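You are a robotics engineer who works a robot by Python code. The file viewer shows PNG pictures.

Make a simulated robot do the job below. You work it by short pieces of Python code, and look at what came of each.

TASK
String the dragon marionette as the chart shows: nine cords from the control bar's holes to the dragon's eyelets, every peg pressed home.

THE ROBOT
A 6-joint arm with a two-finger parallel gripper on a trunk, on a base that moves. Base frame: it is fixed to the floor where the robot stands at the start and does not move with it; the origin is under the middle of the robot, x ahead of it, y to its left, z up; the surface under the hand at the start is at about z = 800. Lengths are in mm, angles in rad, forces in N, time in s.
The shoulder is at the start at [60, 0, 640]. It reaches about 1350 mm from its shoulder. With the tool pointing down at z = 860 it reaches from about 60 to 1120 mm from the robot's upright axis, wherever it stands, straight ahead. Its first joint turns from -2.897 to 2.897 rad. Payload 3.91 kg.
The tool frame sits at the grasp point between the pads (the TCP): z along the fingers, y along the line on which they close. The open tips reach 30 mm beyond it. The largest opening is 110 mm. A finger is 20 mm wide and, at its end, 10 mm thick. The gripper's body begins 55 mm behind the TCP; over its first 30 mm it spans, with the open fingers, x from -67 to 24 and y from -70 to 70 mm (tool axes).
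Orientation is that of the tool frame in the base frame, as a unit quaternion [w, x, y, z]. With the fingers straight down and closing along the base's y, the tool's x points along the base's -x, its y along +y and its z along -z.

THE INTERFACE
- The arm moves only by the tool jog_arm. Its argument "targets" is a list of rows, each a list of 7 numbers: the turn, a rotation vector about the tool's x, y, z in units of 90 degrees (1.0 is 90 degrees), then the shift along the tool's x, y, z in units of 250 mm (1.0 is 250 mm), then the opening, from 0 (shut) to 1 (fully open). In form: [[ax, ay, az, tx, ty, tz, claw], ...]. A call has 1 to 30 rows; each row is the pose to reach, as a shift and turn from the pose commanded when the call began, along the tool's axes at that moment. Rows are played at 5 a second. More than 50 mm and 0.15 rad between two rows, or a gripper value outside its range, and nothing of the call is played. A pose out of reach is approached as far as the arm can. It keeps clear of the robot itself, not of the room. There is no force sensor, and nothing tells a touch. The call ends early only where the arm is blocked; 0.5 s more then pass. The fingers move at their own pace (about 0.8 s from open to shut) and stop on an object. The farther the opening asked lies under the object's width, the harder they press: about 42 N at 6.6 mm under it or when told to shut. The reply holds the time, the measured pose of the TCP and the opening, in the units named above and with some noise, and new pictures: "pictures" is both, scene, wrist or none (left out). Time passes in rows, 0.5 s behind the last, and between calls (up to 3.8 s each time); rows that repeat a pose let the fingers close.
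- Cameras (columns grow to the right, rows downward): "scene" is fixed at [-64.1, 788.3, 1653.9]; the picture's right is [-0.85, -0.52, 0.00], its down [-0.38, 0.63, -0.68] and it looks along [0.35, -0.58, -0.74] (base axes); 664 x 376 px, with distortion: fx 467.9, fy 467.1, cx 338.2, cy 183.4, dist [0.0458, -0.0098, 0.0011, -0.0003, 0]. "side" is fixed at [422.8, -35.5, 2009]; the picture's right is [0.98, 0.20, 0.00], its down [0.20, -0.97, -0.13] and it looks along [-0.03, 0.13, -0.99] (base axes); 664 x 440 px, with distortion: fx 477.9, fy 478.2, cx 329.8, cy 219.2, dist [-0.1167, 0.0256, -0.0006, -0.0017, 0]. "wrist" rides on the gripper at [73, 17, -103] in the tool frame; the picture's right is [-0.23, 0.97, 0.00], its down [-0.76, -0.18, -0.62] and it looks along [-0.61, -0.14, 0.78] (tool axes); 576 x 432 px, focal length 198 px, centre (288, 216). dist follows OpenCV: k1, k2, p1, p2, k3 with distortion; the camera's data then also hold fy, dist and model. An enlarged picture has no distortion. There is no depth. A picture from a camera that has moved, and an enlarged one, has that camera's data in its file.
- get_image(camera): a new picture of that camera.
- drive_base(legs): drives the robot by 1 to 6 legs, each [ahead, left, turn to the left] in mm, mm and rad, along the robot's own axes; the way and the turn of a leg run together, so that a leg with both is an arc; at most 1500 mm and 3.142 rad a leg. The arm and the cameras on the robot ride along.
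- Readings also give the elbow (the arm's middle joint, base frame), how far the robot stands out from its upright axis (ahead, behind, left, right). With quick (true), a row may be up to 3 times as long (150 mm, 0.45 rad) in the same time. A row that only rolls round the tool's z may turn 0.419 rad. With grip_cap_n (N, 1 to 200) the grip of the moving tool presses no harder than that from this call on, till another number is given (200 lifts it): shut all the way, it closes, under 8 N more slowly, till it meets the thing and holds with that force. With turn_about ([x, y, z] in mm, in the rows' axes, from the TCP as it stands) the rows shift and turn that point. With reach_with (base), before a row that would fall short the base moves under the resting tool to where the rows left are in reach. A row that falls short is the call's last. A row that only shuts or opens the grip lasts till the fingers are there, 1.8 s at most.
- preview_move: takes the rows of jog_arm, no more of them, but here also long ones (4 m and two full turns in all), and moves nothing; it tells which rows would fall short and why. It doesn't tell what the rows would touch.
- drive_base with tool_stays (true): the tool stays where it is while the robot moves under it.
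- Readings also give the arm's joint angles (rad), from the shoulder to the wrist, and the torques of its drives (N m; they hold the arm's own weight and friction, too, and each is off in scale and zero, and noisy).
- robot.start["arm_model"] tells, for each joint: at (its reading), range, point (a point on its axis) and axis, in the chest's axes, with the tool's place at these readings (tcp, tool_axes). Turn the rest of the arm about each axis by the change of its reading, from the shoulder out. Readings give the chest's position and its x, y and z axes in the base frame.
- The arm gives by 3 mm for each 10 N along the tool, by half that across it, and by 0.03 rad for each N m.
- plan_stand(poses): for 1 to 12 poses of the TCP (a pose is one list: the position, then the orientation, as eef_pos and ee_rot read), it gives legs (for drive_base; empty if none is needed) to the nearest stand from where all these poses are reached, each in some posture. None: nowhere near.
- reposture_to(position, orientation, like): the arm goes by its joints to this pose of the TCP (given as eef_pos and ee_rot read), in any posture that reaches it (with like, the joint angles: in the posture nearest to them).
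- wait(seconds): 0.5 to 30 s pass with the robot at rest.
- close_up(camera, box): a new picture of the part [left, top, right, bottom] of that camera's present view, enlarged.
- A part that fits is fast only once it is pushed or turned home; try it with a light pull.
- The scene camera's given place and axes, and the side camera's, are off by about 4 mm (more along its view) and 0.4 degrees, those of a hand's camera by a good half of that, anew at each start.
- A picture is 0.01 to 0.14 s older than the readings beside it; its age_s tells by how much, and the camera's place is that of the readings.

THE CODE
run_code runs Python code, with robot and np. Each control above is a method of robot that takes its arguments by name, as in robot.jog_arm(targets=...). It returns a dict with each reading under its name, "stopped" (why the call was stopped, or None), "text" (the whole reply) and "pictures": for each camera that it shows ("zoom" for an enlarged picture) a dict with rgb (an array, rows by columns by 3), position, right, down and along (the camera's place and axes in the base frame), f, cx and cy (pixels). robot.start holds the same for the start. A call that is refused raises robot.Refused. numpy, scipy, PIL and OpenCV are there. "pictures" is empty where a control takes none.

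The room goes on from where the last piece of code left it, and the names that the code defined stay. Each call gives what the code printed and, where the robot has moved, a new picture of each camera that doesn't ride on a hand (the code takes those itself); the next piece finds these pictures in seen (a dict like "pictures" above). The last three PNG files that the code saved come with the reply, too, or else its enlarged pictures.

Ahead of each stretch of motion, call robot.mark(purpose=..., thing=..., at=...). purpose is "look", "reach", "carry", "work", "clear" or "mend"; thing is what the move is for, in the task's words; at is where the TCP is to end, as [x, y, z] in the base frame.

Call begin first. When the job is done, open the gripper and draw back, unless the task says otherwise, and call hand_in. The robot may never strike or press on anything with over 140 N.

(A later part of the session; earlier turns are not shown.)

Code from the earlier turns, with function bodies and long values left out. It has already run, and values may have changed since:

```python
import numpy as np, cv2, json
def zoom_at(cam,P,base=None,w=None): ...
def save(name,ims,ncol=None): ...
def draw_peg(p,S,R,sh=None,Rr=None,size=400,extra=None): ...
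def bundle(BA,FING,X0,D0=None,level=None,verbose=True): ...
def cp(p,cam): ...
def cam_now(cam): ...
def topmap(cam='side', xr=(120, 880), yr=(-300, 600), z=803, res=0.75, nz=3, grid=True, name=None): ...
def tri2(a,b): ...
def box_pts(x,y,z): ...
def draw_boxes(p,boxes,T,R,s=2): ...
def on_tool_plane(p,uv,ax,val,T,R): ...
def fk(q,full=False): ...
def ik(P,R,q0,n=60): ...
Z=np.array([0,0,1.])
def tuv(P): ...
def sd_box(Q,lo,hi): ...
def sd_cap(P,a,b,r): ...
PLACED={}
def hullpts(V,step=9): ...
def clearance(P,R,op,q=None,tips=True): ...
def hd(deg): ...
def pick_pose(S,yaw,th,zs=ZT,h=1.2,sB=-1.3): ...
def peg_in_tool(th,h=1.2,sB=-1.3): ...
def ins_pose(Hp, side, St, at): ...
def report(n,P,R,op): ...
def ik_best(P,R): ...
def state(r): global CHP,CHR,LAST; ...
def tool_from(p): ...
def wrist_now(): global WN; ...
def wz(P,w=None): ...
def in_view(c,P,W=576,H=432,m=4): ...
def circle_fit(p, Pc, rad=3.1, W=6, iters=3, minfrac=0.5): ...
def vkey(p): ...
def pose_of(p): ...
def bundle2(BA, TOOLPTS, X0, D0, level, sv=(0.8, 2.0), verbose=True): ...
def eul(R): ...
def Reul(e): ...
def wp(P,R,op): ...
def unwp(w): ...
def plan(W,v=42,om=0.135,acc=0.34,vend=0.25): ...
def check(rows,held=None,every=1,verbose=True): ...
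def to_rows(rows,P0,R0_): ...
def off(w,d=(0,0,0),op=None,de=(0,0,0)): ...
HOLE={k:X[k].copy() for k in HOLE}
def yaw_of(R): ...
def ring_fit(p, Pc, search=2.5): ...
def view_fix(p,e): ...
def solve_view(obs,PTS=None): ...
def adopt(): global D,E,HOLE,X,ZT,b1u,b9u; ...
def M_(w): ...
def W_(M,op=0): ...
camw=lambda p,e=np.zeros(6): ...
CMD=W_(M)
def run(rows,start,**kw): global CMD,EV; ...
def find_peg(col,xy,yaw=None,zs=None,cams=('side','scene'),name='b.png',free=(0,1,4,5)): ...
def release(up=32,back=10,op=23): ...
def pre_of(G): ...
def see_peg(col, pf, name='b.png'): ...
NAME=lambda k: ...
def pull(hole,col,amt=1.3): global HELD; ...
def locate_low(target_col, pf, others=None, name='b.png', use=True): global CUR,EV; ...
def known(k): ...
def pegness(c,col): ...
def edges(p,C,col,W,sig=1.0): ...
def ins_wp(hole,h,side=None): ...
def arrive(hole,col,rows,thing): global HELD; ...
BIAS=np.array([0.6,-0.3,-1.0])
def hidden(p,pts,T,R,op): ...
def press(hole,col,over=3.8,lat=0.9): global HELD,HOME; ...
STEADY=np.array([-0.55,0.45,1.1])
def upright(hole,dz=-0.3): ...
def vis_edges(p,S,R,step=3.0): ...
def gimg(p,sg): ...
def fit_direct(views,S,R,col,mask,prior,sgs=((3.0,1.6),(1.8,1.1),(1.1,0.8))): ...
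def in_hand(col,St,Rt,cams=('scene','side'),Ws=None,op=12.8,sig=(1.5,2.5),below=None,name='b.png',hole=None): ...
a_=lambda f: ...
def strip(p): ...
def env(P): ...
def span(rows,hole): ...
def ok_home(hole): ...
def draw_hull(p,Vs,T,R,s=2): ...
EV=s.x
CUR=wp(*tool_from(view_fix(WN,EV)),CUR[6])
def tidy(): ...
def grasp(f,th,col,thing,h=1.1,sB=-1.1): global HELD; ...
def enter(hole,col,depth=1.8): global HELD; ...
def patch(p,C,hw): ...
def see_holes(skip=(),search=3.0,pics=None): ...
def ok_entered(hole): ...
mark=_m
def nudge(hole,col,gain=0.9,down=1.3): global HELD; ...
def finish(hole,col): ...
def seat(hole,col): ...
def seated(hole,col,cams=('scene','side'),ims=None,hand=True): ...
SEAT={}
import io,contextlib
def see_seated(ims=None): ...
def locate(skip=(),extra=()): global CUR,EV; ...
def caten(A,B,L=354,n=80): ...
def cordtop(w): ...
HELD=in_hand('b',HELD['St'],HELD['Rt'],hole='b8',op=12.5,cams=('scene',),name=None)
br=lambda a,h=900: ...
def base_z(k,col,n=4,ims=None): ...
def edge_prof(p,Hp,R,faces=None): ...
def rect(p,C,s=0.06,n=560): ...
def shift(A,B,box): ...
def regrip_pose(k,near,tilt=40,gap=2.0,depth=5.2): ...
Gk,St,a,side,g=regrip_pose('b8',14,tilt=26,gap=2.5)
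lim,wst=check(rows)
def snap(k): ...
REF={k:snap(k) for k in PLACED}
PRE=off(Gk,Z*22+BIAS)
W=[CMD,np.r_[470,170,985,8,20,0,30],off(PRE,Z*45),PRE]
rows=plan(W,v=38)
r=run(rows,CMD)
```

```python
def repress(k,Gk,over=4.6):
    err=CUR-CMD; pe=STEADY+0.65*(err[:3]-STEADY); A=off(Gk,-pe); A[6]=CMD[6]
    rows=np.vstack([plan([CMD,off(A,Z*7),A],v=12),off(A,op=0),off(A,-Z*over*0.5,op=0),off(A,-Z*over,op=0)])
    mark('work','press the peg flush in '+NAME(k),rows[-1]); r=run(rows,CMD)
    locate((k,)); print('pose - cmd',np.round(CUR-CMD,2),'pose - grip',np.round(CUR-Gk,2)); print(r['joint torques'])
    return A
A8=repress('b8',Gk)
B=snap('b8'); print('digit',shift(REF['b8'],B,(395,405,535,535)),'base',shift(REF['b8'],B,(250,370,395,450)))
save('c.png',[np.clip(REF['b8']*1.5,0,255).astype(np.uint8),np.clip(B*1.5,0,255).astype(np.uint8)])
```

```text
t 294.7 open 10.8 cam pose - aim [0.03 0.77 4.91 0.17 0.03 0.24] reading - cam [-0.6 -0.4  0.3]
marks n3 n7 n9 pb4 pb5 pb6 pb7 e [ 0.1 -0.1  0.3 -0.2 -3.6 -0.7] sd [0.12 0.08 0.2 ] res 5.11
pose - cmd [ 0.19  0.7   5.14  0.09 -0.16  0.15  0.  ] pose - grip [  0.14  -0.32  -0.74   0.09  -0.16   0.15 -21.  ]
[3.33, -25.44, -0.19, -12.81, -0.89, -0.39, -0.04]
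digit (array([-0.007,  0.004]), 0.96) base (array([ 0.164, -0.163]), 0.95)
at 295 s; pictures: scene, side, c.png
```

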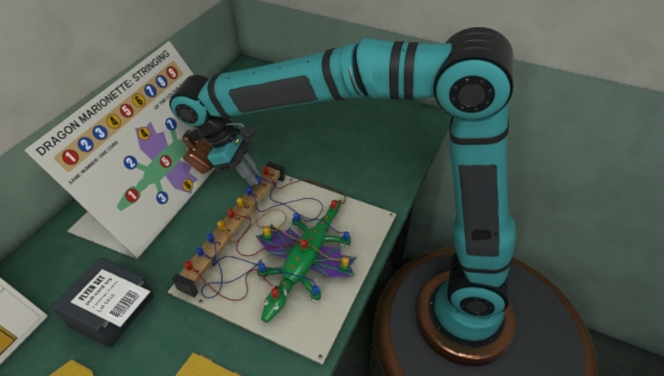

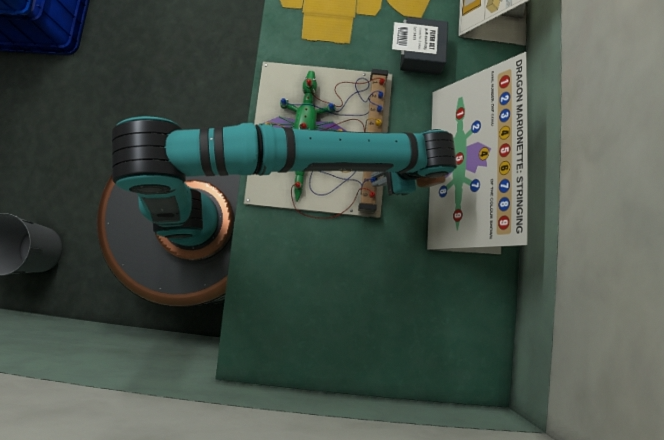

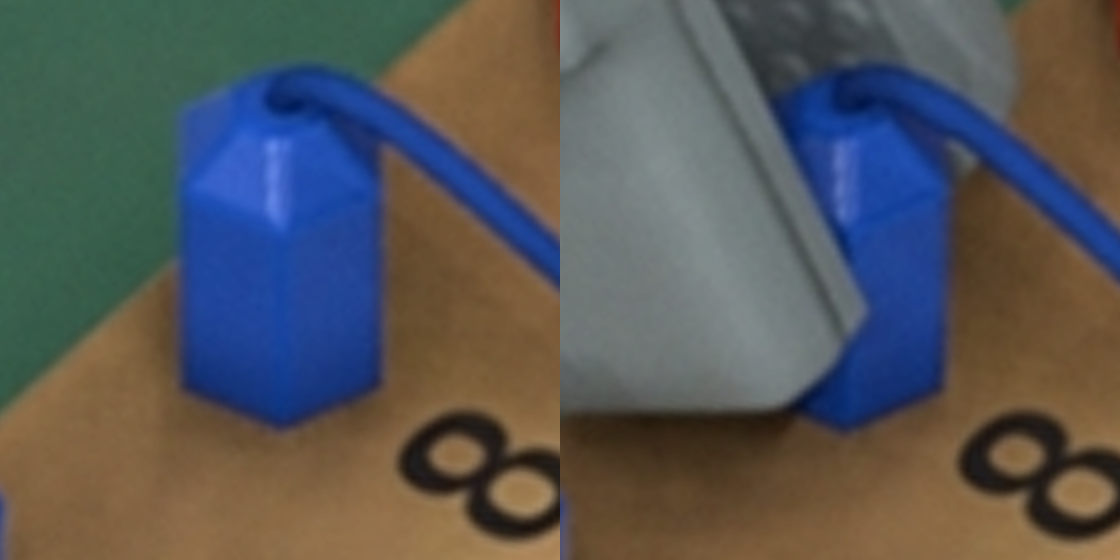

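```python
def let_go(A,up=42):
    n=off(A,-Z*1.4,op=0); o=off(n,op=20.5)
    rows=np.vstack([n,o,plan([o,off(o,Z*up)],v=30)]); return rows
rows=let_go(A8); print(np.round(rows,1))
mark('clear','let go of the peg in bar hole 8',rows[-1]); r=run(rows,CMD); locate()
B=snap('b8'); print('digit',shift(REF['b8'],B,(395,405,535,535)),'base',shift(REF['b8'],B,(170,350,395,450)),'cone',shift(REF['b8'],B,(225,125,350,245)))
save('c.png',[np.clip(REF['b8']*1.5,0,255).astype(np.uint8),np.clip(B*1.5,0,255).astype(np.uint8)])
```

```text
[[485.2 231.7 848.2  17.5  26.    0.    0. ]
 [485.2 231.7 848.2  17.5  26.    0.   20.5]
 [485.2 231.7 855.9  17.5  26.    0.   20.5]
 [485.2 231.7 871.2  17.5  26.    0.   20.5]
 [485.2 231.7 884.5  17.5  26.    0.   20.5]
 [485.2 231.7 890.2  17.5  26.    0.   20.5]]
t 296.4 open 21.0 cam pose - aim [-1.77 -0.01  0.36 -0.04  0.   -0.33] reading - cam [ 1.  -0.8  0.4]
marks n2 n3 n6 n7 n9 e [ 1.5 -0.1  0.8  0.6 -0.3 -2.5] sd [0.2  0.13 0.26] res 0.53
digit (array([ 0.012, -0.002]), 0.97) base (array([ 0.122, -0.164]), 0.99) cone (array([ 0.342, -0.007]), 0.96)
at 296 s; pictures: scene, side, c.png
```

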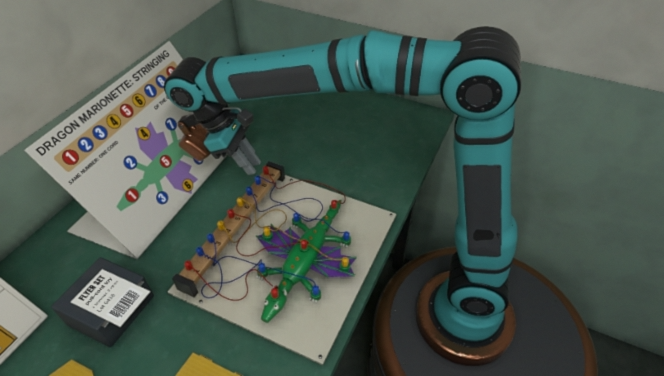

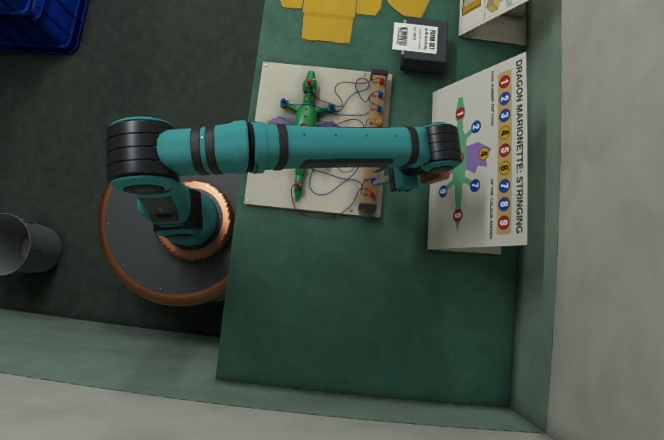

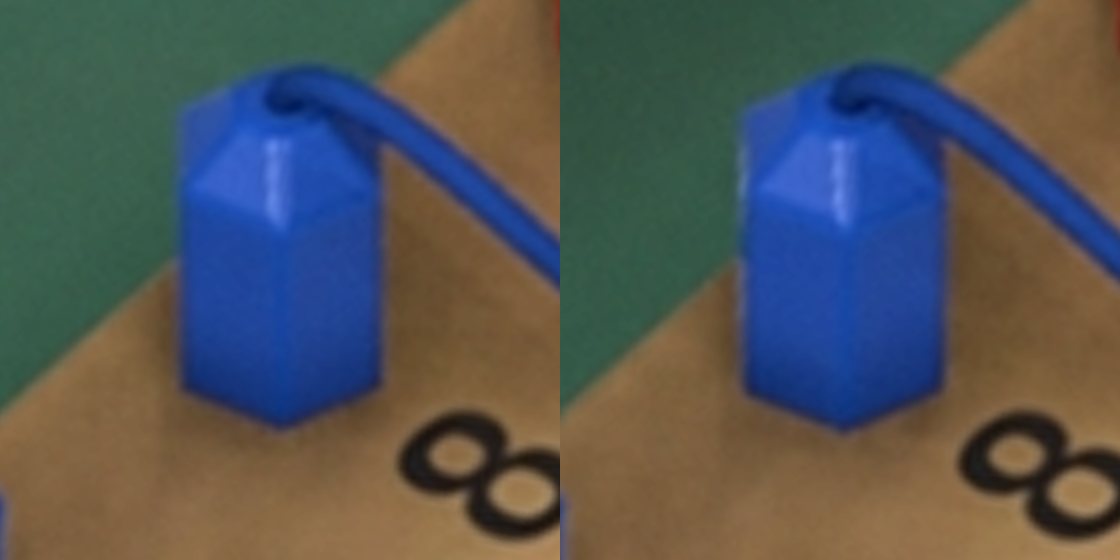

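```python
ims=[]
for k in ('b2','b3','b4','b5','b6','b7'):
    col=PLACED[k]
    with contextlib.redirect_stdout(io.StringIO()): g=seated(k,col,cams=('scene',))
    o=[]
    for i in range(2):
        views=[cp(view_fix(wz(HOLE[k]+Z*9),EV),'wrist'),cp(zoom_at('scene',HOLE[k]+Z*(4+4*i),cam_now('scene')),'scene')]
        f=fit_direct(views,g['S'],g['R'],col,lambda p,C:(C[:,0]<12)&(C[:,1]<12),lambda S2,R2:np.r_[R2[:2,2]/0.02])
        o.append(np.r_[f['S']-HOLE[k],np.degrees(f['R'][:2,2])])
    print(k,np.round(o,2).tolist())
    if k in('b3','b4','b5','b6'): ims.append(draw_peg(views[0],f['S'],f['R'],Rr=130,size=330))
save('c.png',ims)
```

```text
b2 [[0.6, -0.3, -0.47, 1.56, -1.25], [0.6, -0.35, -0.44, 1.58, -1.4]]
b3 [[0.03, 0.3, -0.46, 0.03, 1.2], [0.03, 0.24, -0.39, 0.02, 1.27]]
b4 [[0.12, -0.49, -0.05, -0.49, -0.83], [0.11, -0.47, -0.09, -0.52, -0.76]]
b5 [[-0.06, 0.05, -0.46, 0.34, 0.18], [-0.05, 0.02, -0.41, 0.38, 0.16]]
b6 [[0.02, -0.2, -0.29, -0.36, -1.44], [0.02, -0.23, -0.18, -0.28, -1.38]]
b7 [[0.02, -0.03, -0.02, 0.15, -0.28], [-0.0, -0.05, 0.06, 0.12, -0.29]]
at 296 s; pictures: c.png
```

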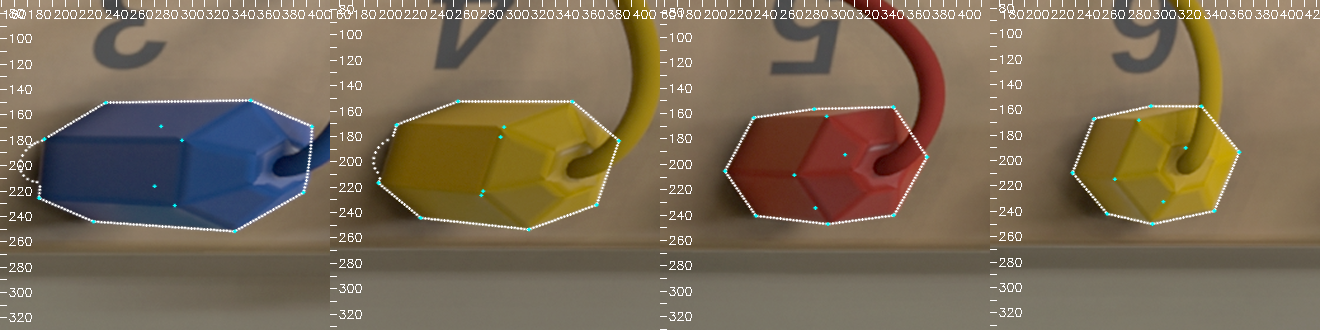

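```python
END=np.r_[445,20,1005,10,14,0,80]
W=[CMD,np.r_[478,205,965,16,23,0,28],END]
rows=plan(W,v=40); lim,wst=check(rows); assert lim>0.05 and min(v[0] for v in wst.values())>15
mark('clear','draw back from the marionette',END); r=run(rows,CMD); print(r['stopped'])
for k in sorted(PLACED): seated(k,PLACED[k])
z=robot.close_up(camera='side',box=[232,52,400,228])['pictures']['zoom']
z2=robot.close_up(camera='scene',box=[150,150,410,370])['pictures']['zoom']
save('a.png',[br(z['rgb'],700)]); save('b.png',[br(z2['rgb'],700)])
s0=robot.start['pictures']['side']['rgb']; s1=robot.get_image(camera='side')['pictures']['side']['rgb']
save('c.png',[s0,s1])
```

```text
rows 9 lim 0.24 dq 0.06 q6 1.73 end q [ 0.08 -0.08  1.72 -0.06  1.73 -0.25] [(32.6, 'tip', 'pegs', 0), (54.1, 'finger', 'pegs', 0), (72.6, 'block', 'chart', 0), (92.6, 'hinge', 'chart', 0)]
t 299.6 open 79.8 cam pose - aim [-4.27  0.86 -0.3  -0.12  0.23 -0.05] reading - cam [2.4 0.5 1.3]
None
b1 r shoulder [ 0.02  0.   -0.13] lean [-0.4  0.1] n [185, 111] score 1.41
b2 b shoulder [-0.01 -0.02 -0.16] lean [ 0.3 -0.4] n [180, 115] score 1.41
b3 b shoulder [ 0.03  0.06 -0.11] lean [-0.1 -0.1] n [150, 113] score 1.45
b4 y shoulder [-0.04 -0.13  0.29] lean [-0.7 -0.1] n [174, 113] score 1.35
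b5 r shoulder [-0.03  0.03 -0.4 ] lean [ 0.1 -0.3] n [169, 114] score 1.41
b6 y shoulder [-0.06 -0.01  0.05] lean [ 0.1 -0.9] n [167, 116] score 1.35
b7 b shoulder [-0.01 -0.02  0.02] lean [ 0.1 -0.2] n [169, 114] score 1.40
b8 b shoulder [-0.04 -0.06  0.18] lean [-0.7  1.2] n [134, 110] score 1.47
b9 r shoulder [0.04 0.01 0.03] lean [-1.1  0.3] n [132, 110] score 1.38
d1 r shoulder [ 0.03 -0.06 -0.24] lean [-0.4  1.4] n [163, 112] score 1.57
d2 b shoulder [-0.01 -0.1  -0.16] lean [-0.   1.6] n [150, 112] score 1.52
d3 b shoulder [-0.07 -0.06 -0.38] lean [0.9 0.6] n [157, 111] score 1.56
d4 y shoulder [0.14 0.08 0.06] lean [0.3 0. ] n [142, 114] score 1.59
d5 r shoulder [-0.06 -0.16 -0.19] lean [0.5 1.7] n [178, 128] score 1.45
d6 y shoulder [-0.09 -0.14 -0.29] lean [1.  1.6] n [177, 130] score 1.63
d7 b shoulder [ 0.03 -0.12  0.13] lean [-0.5  1.3] n [167, 108] score 1.44
d8 b shoulder [-0.02 -0.07 -0.18] lean [0.2 0.6] n [142, 109] score 1.59
d9 r shoulder [ 0.03 -0.05 -0.32] lean [-0.3  0. ] n [158, 109] score 1.61
at 300 s; pictures: scene, side, a.png, b.png, c.png
```

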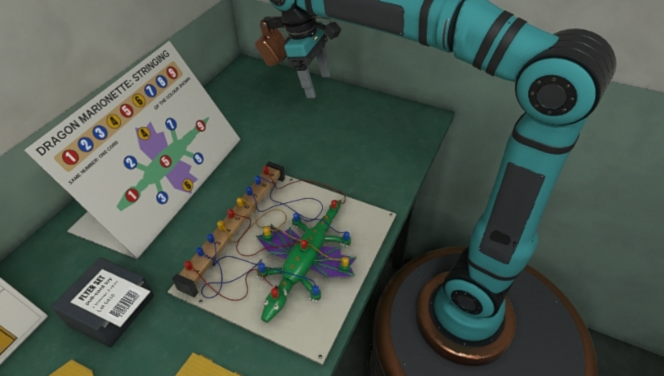

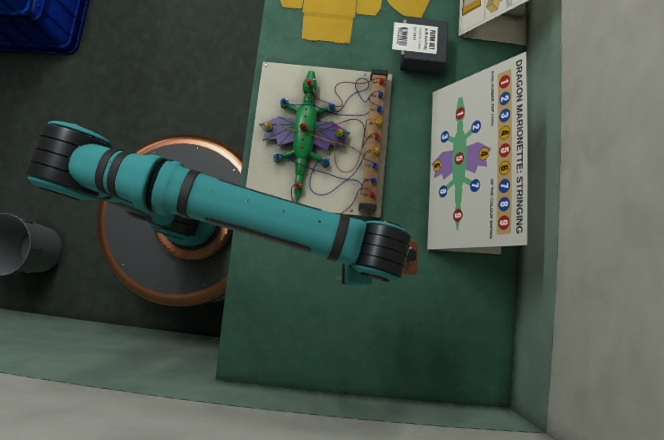

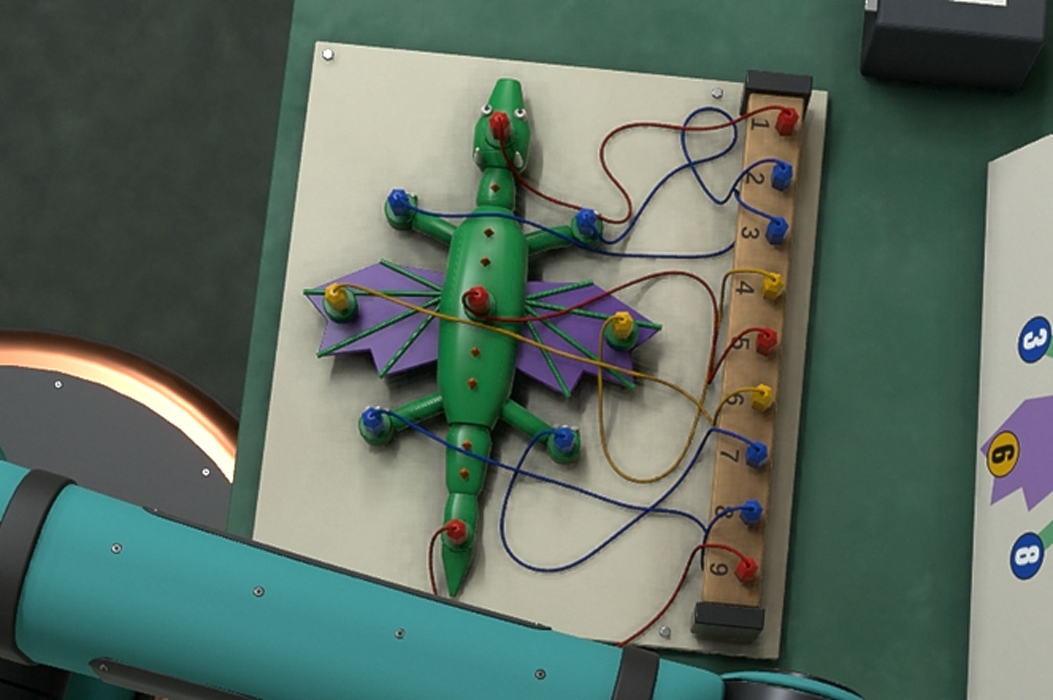

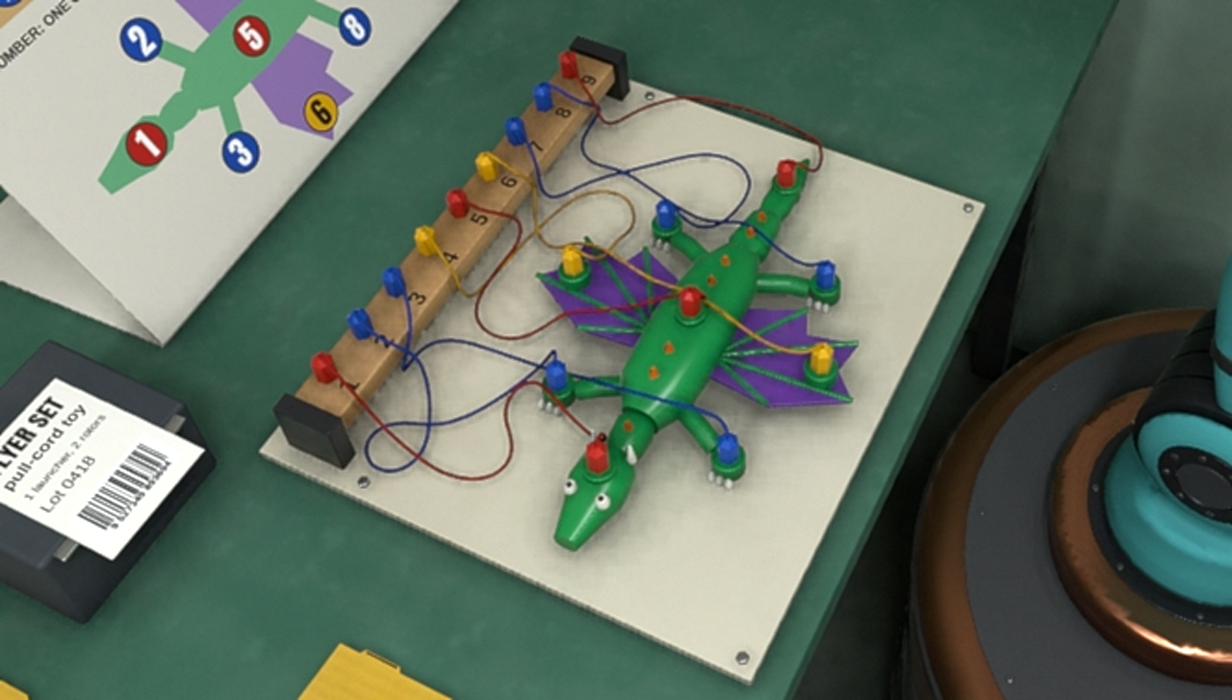

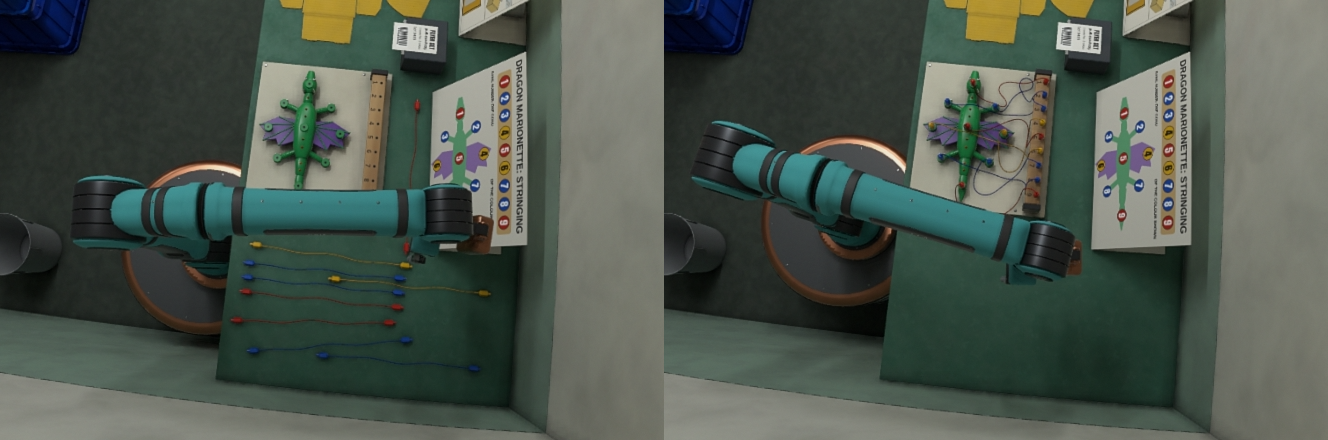

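Request:
hand_in()

```text
Handed in.
```

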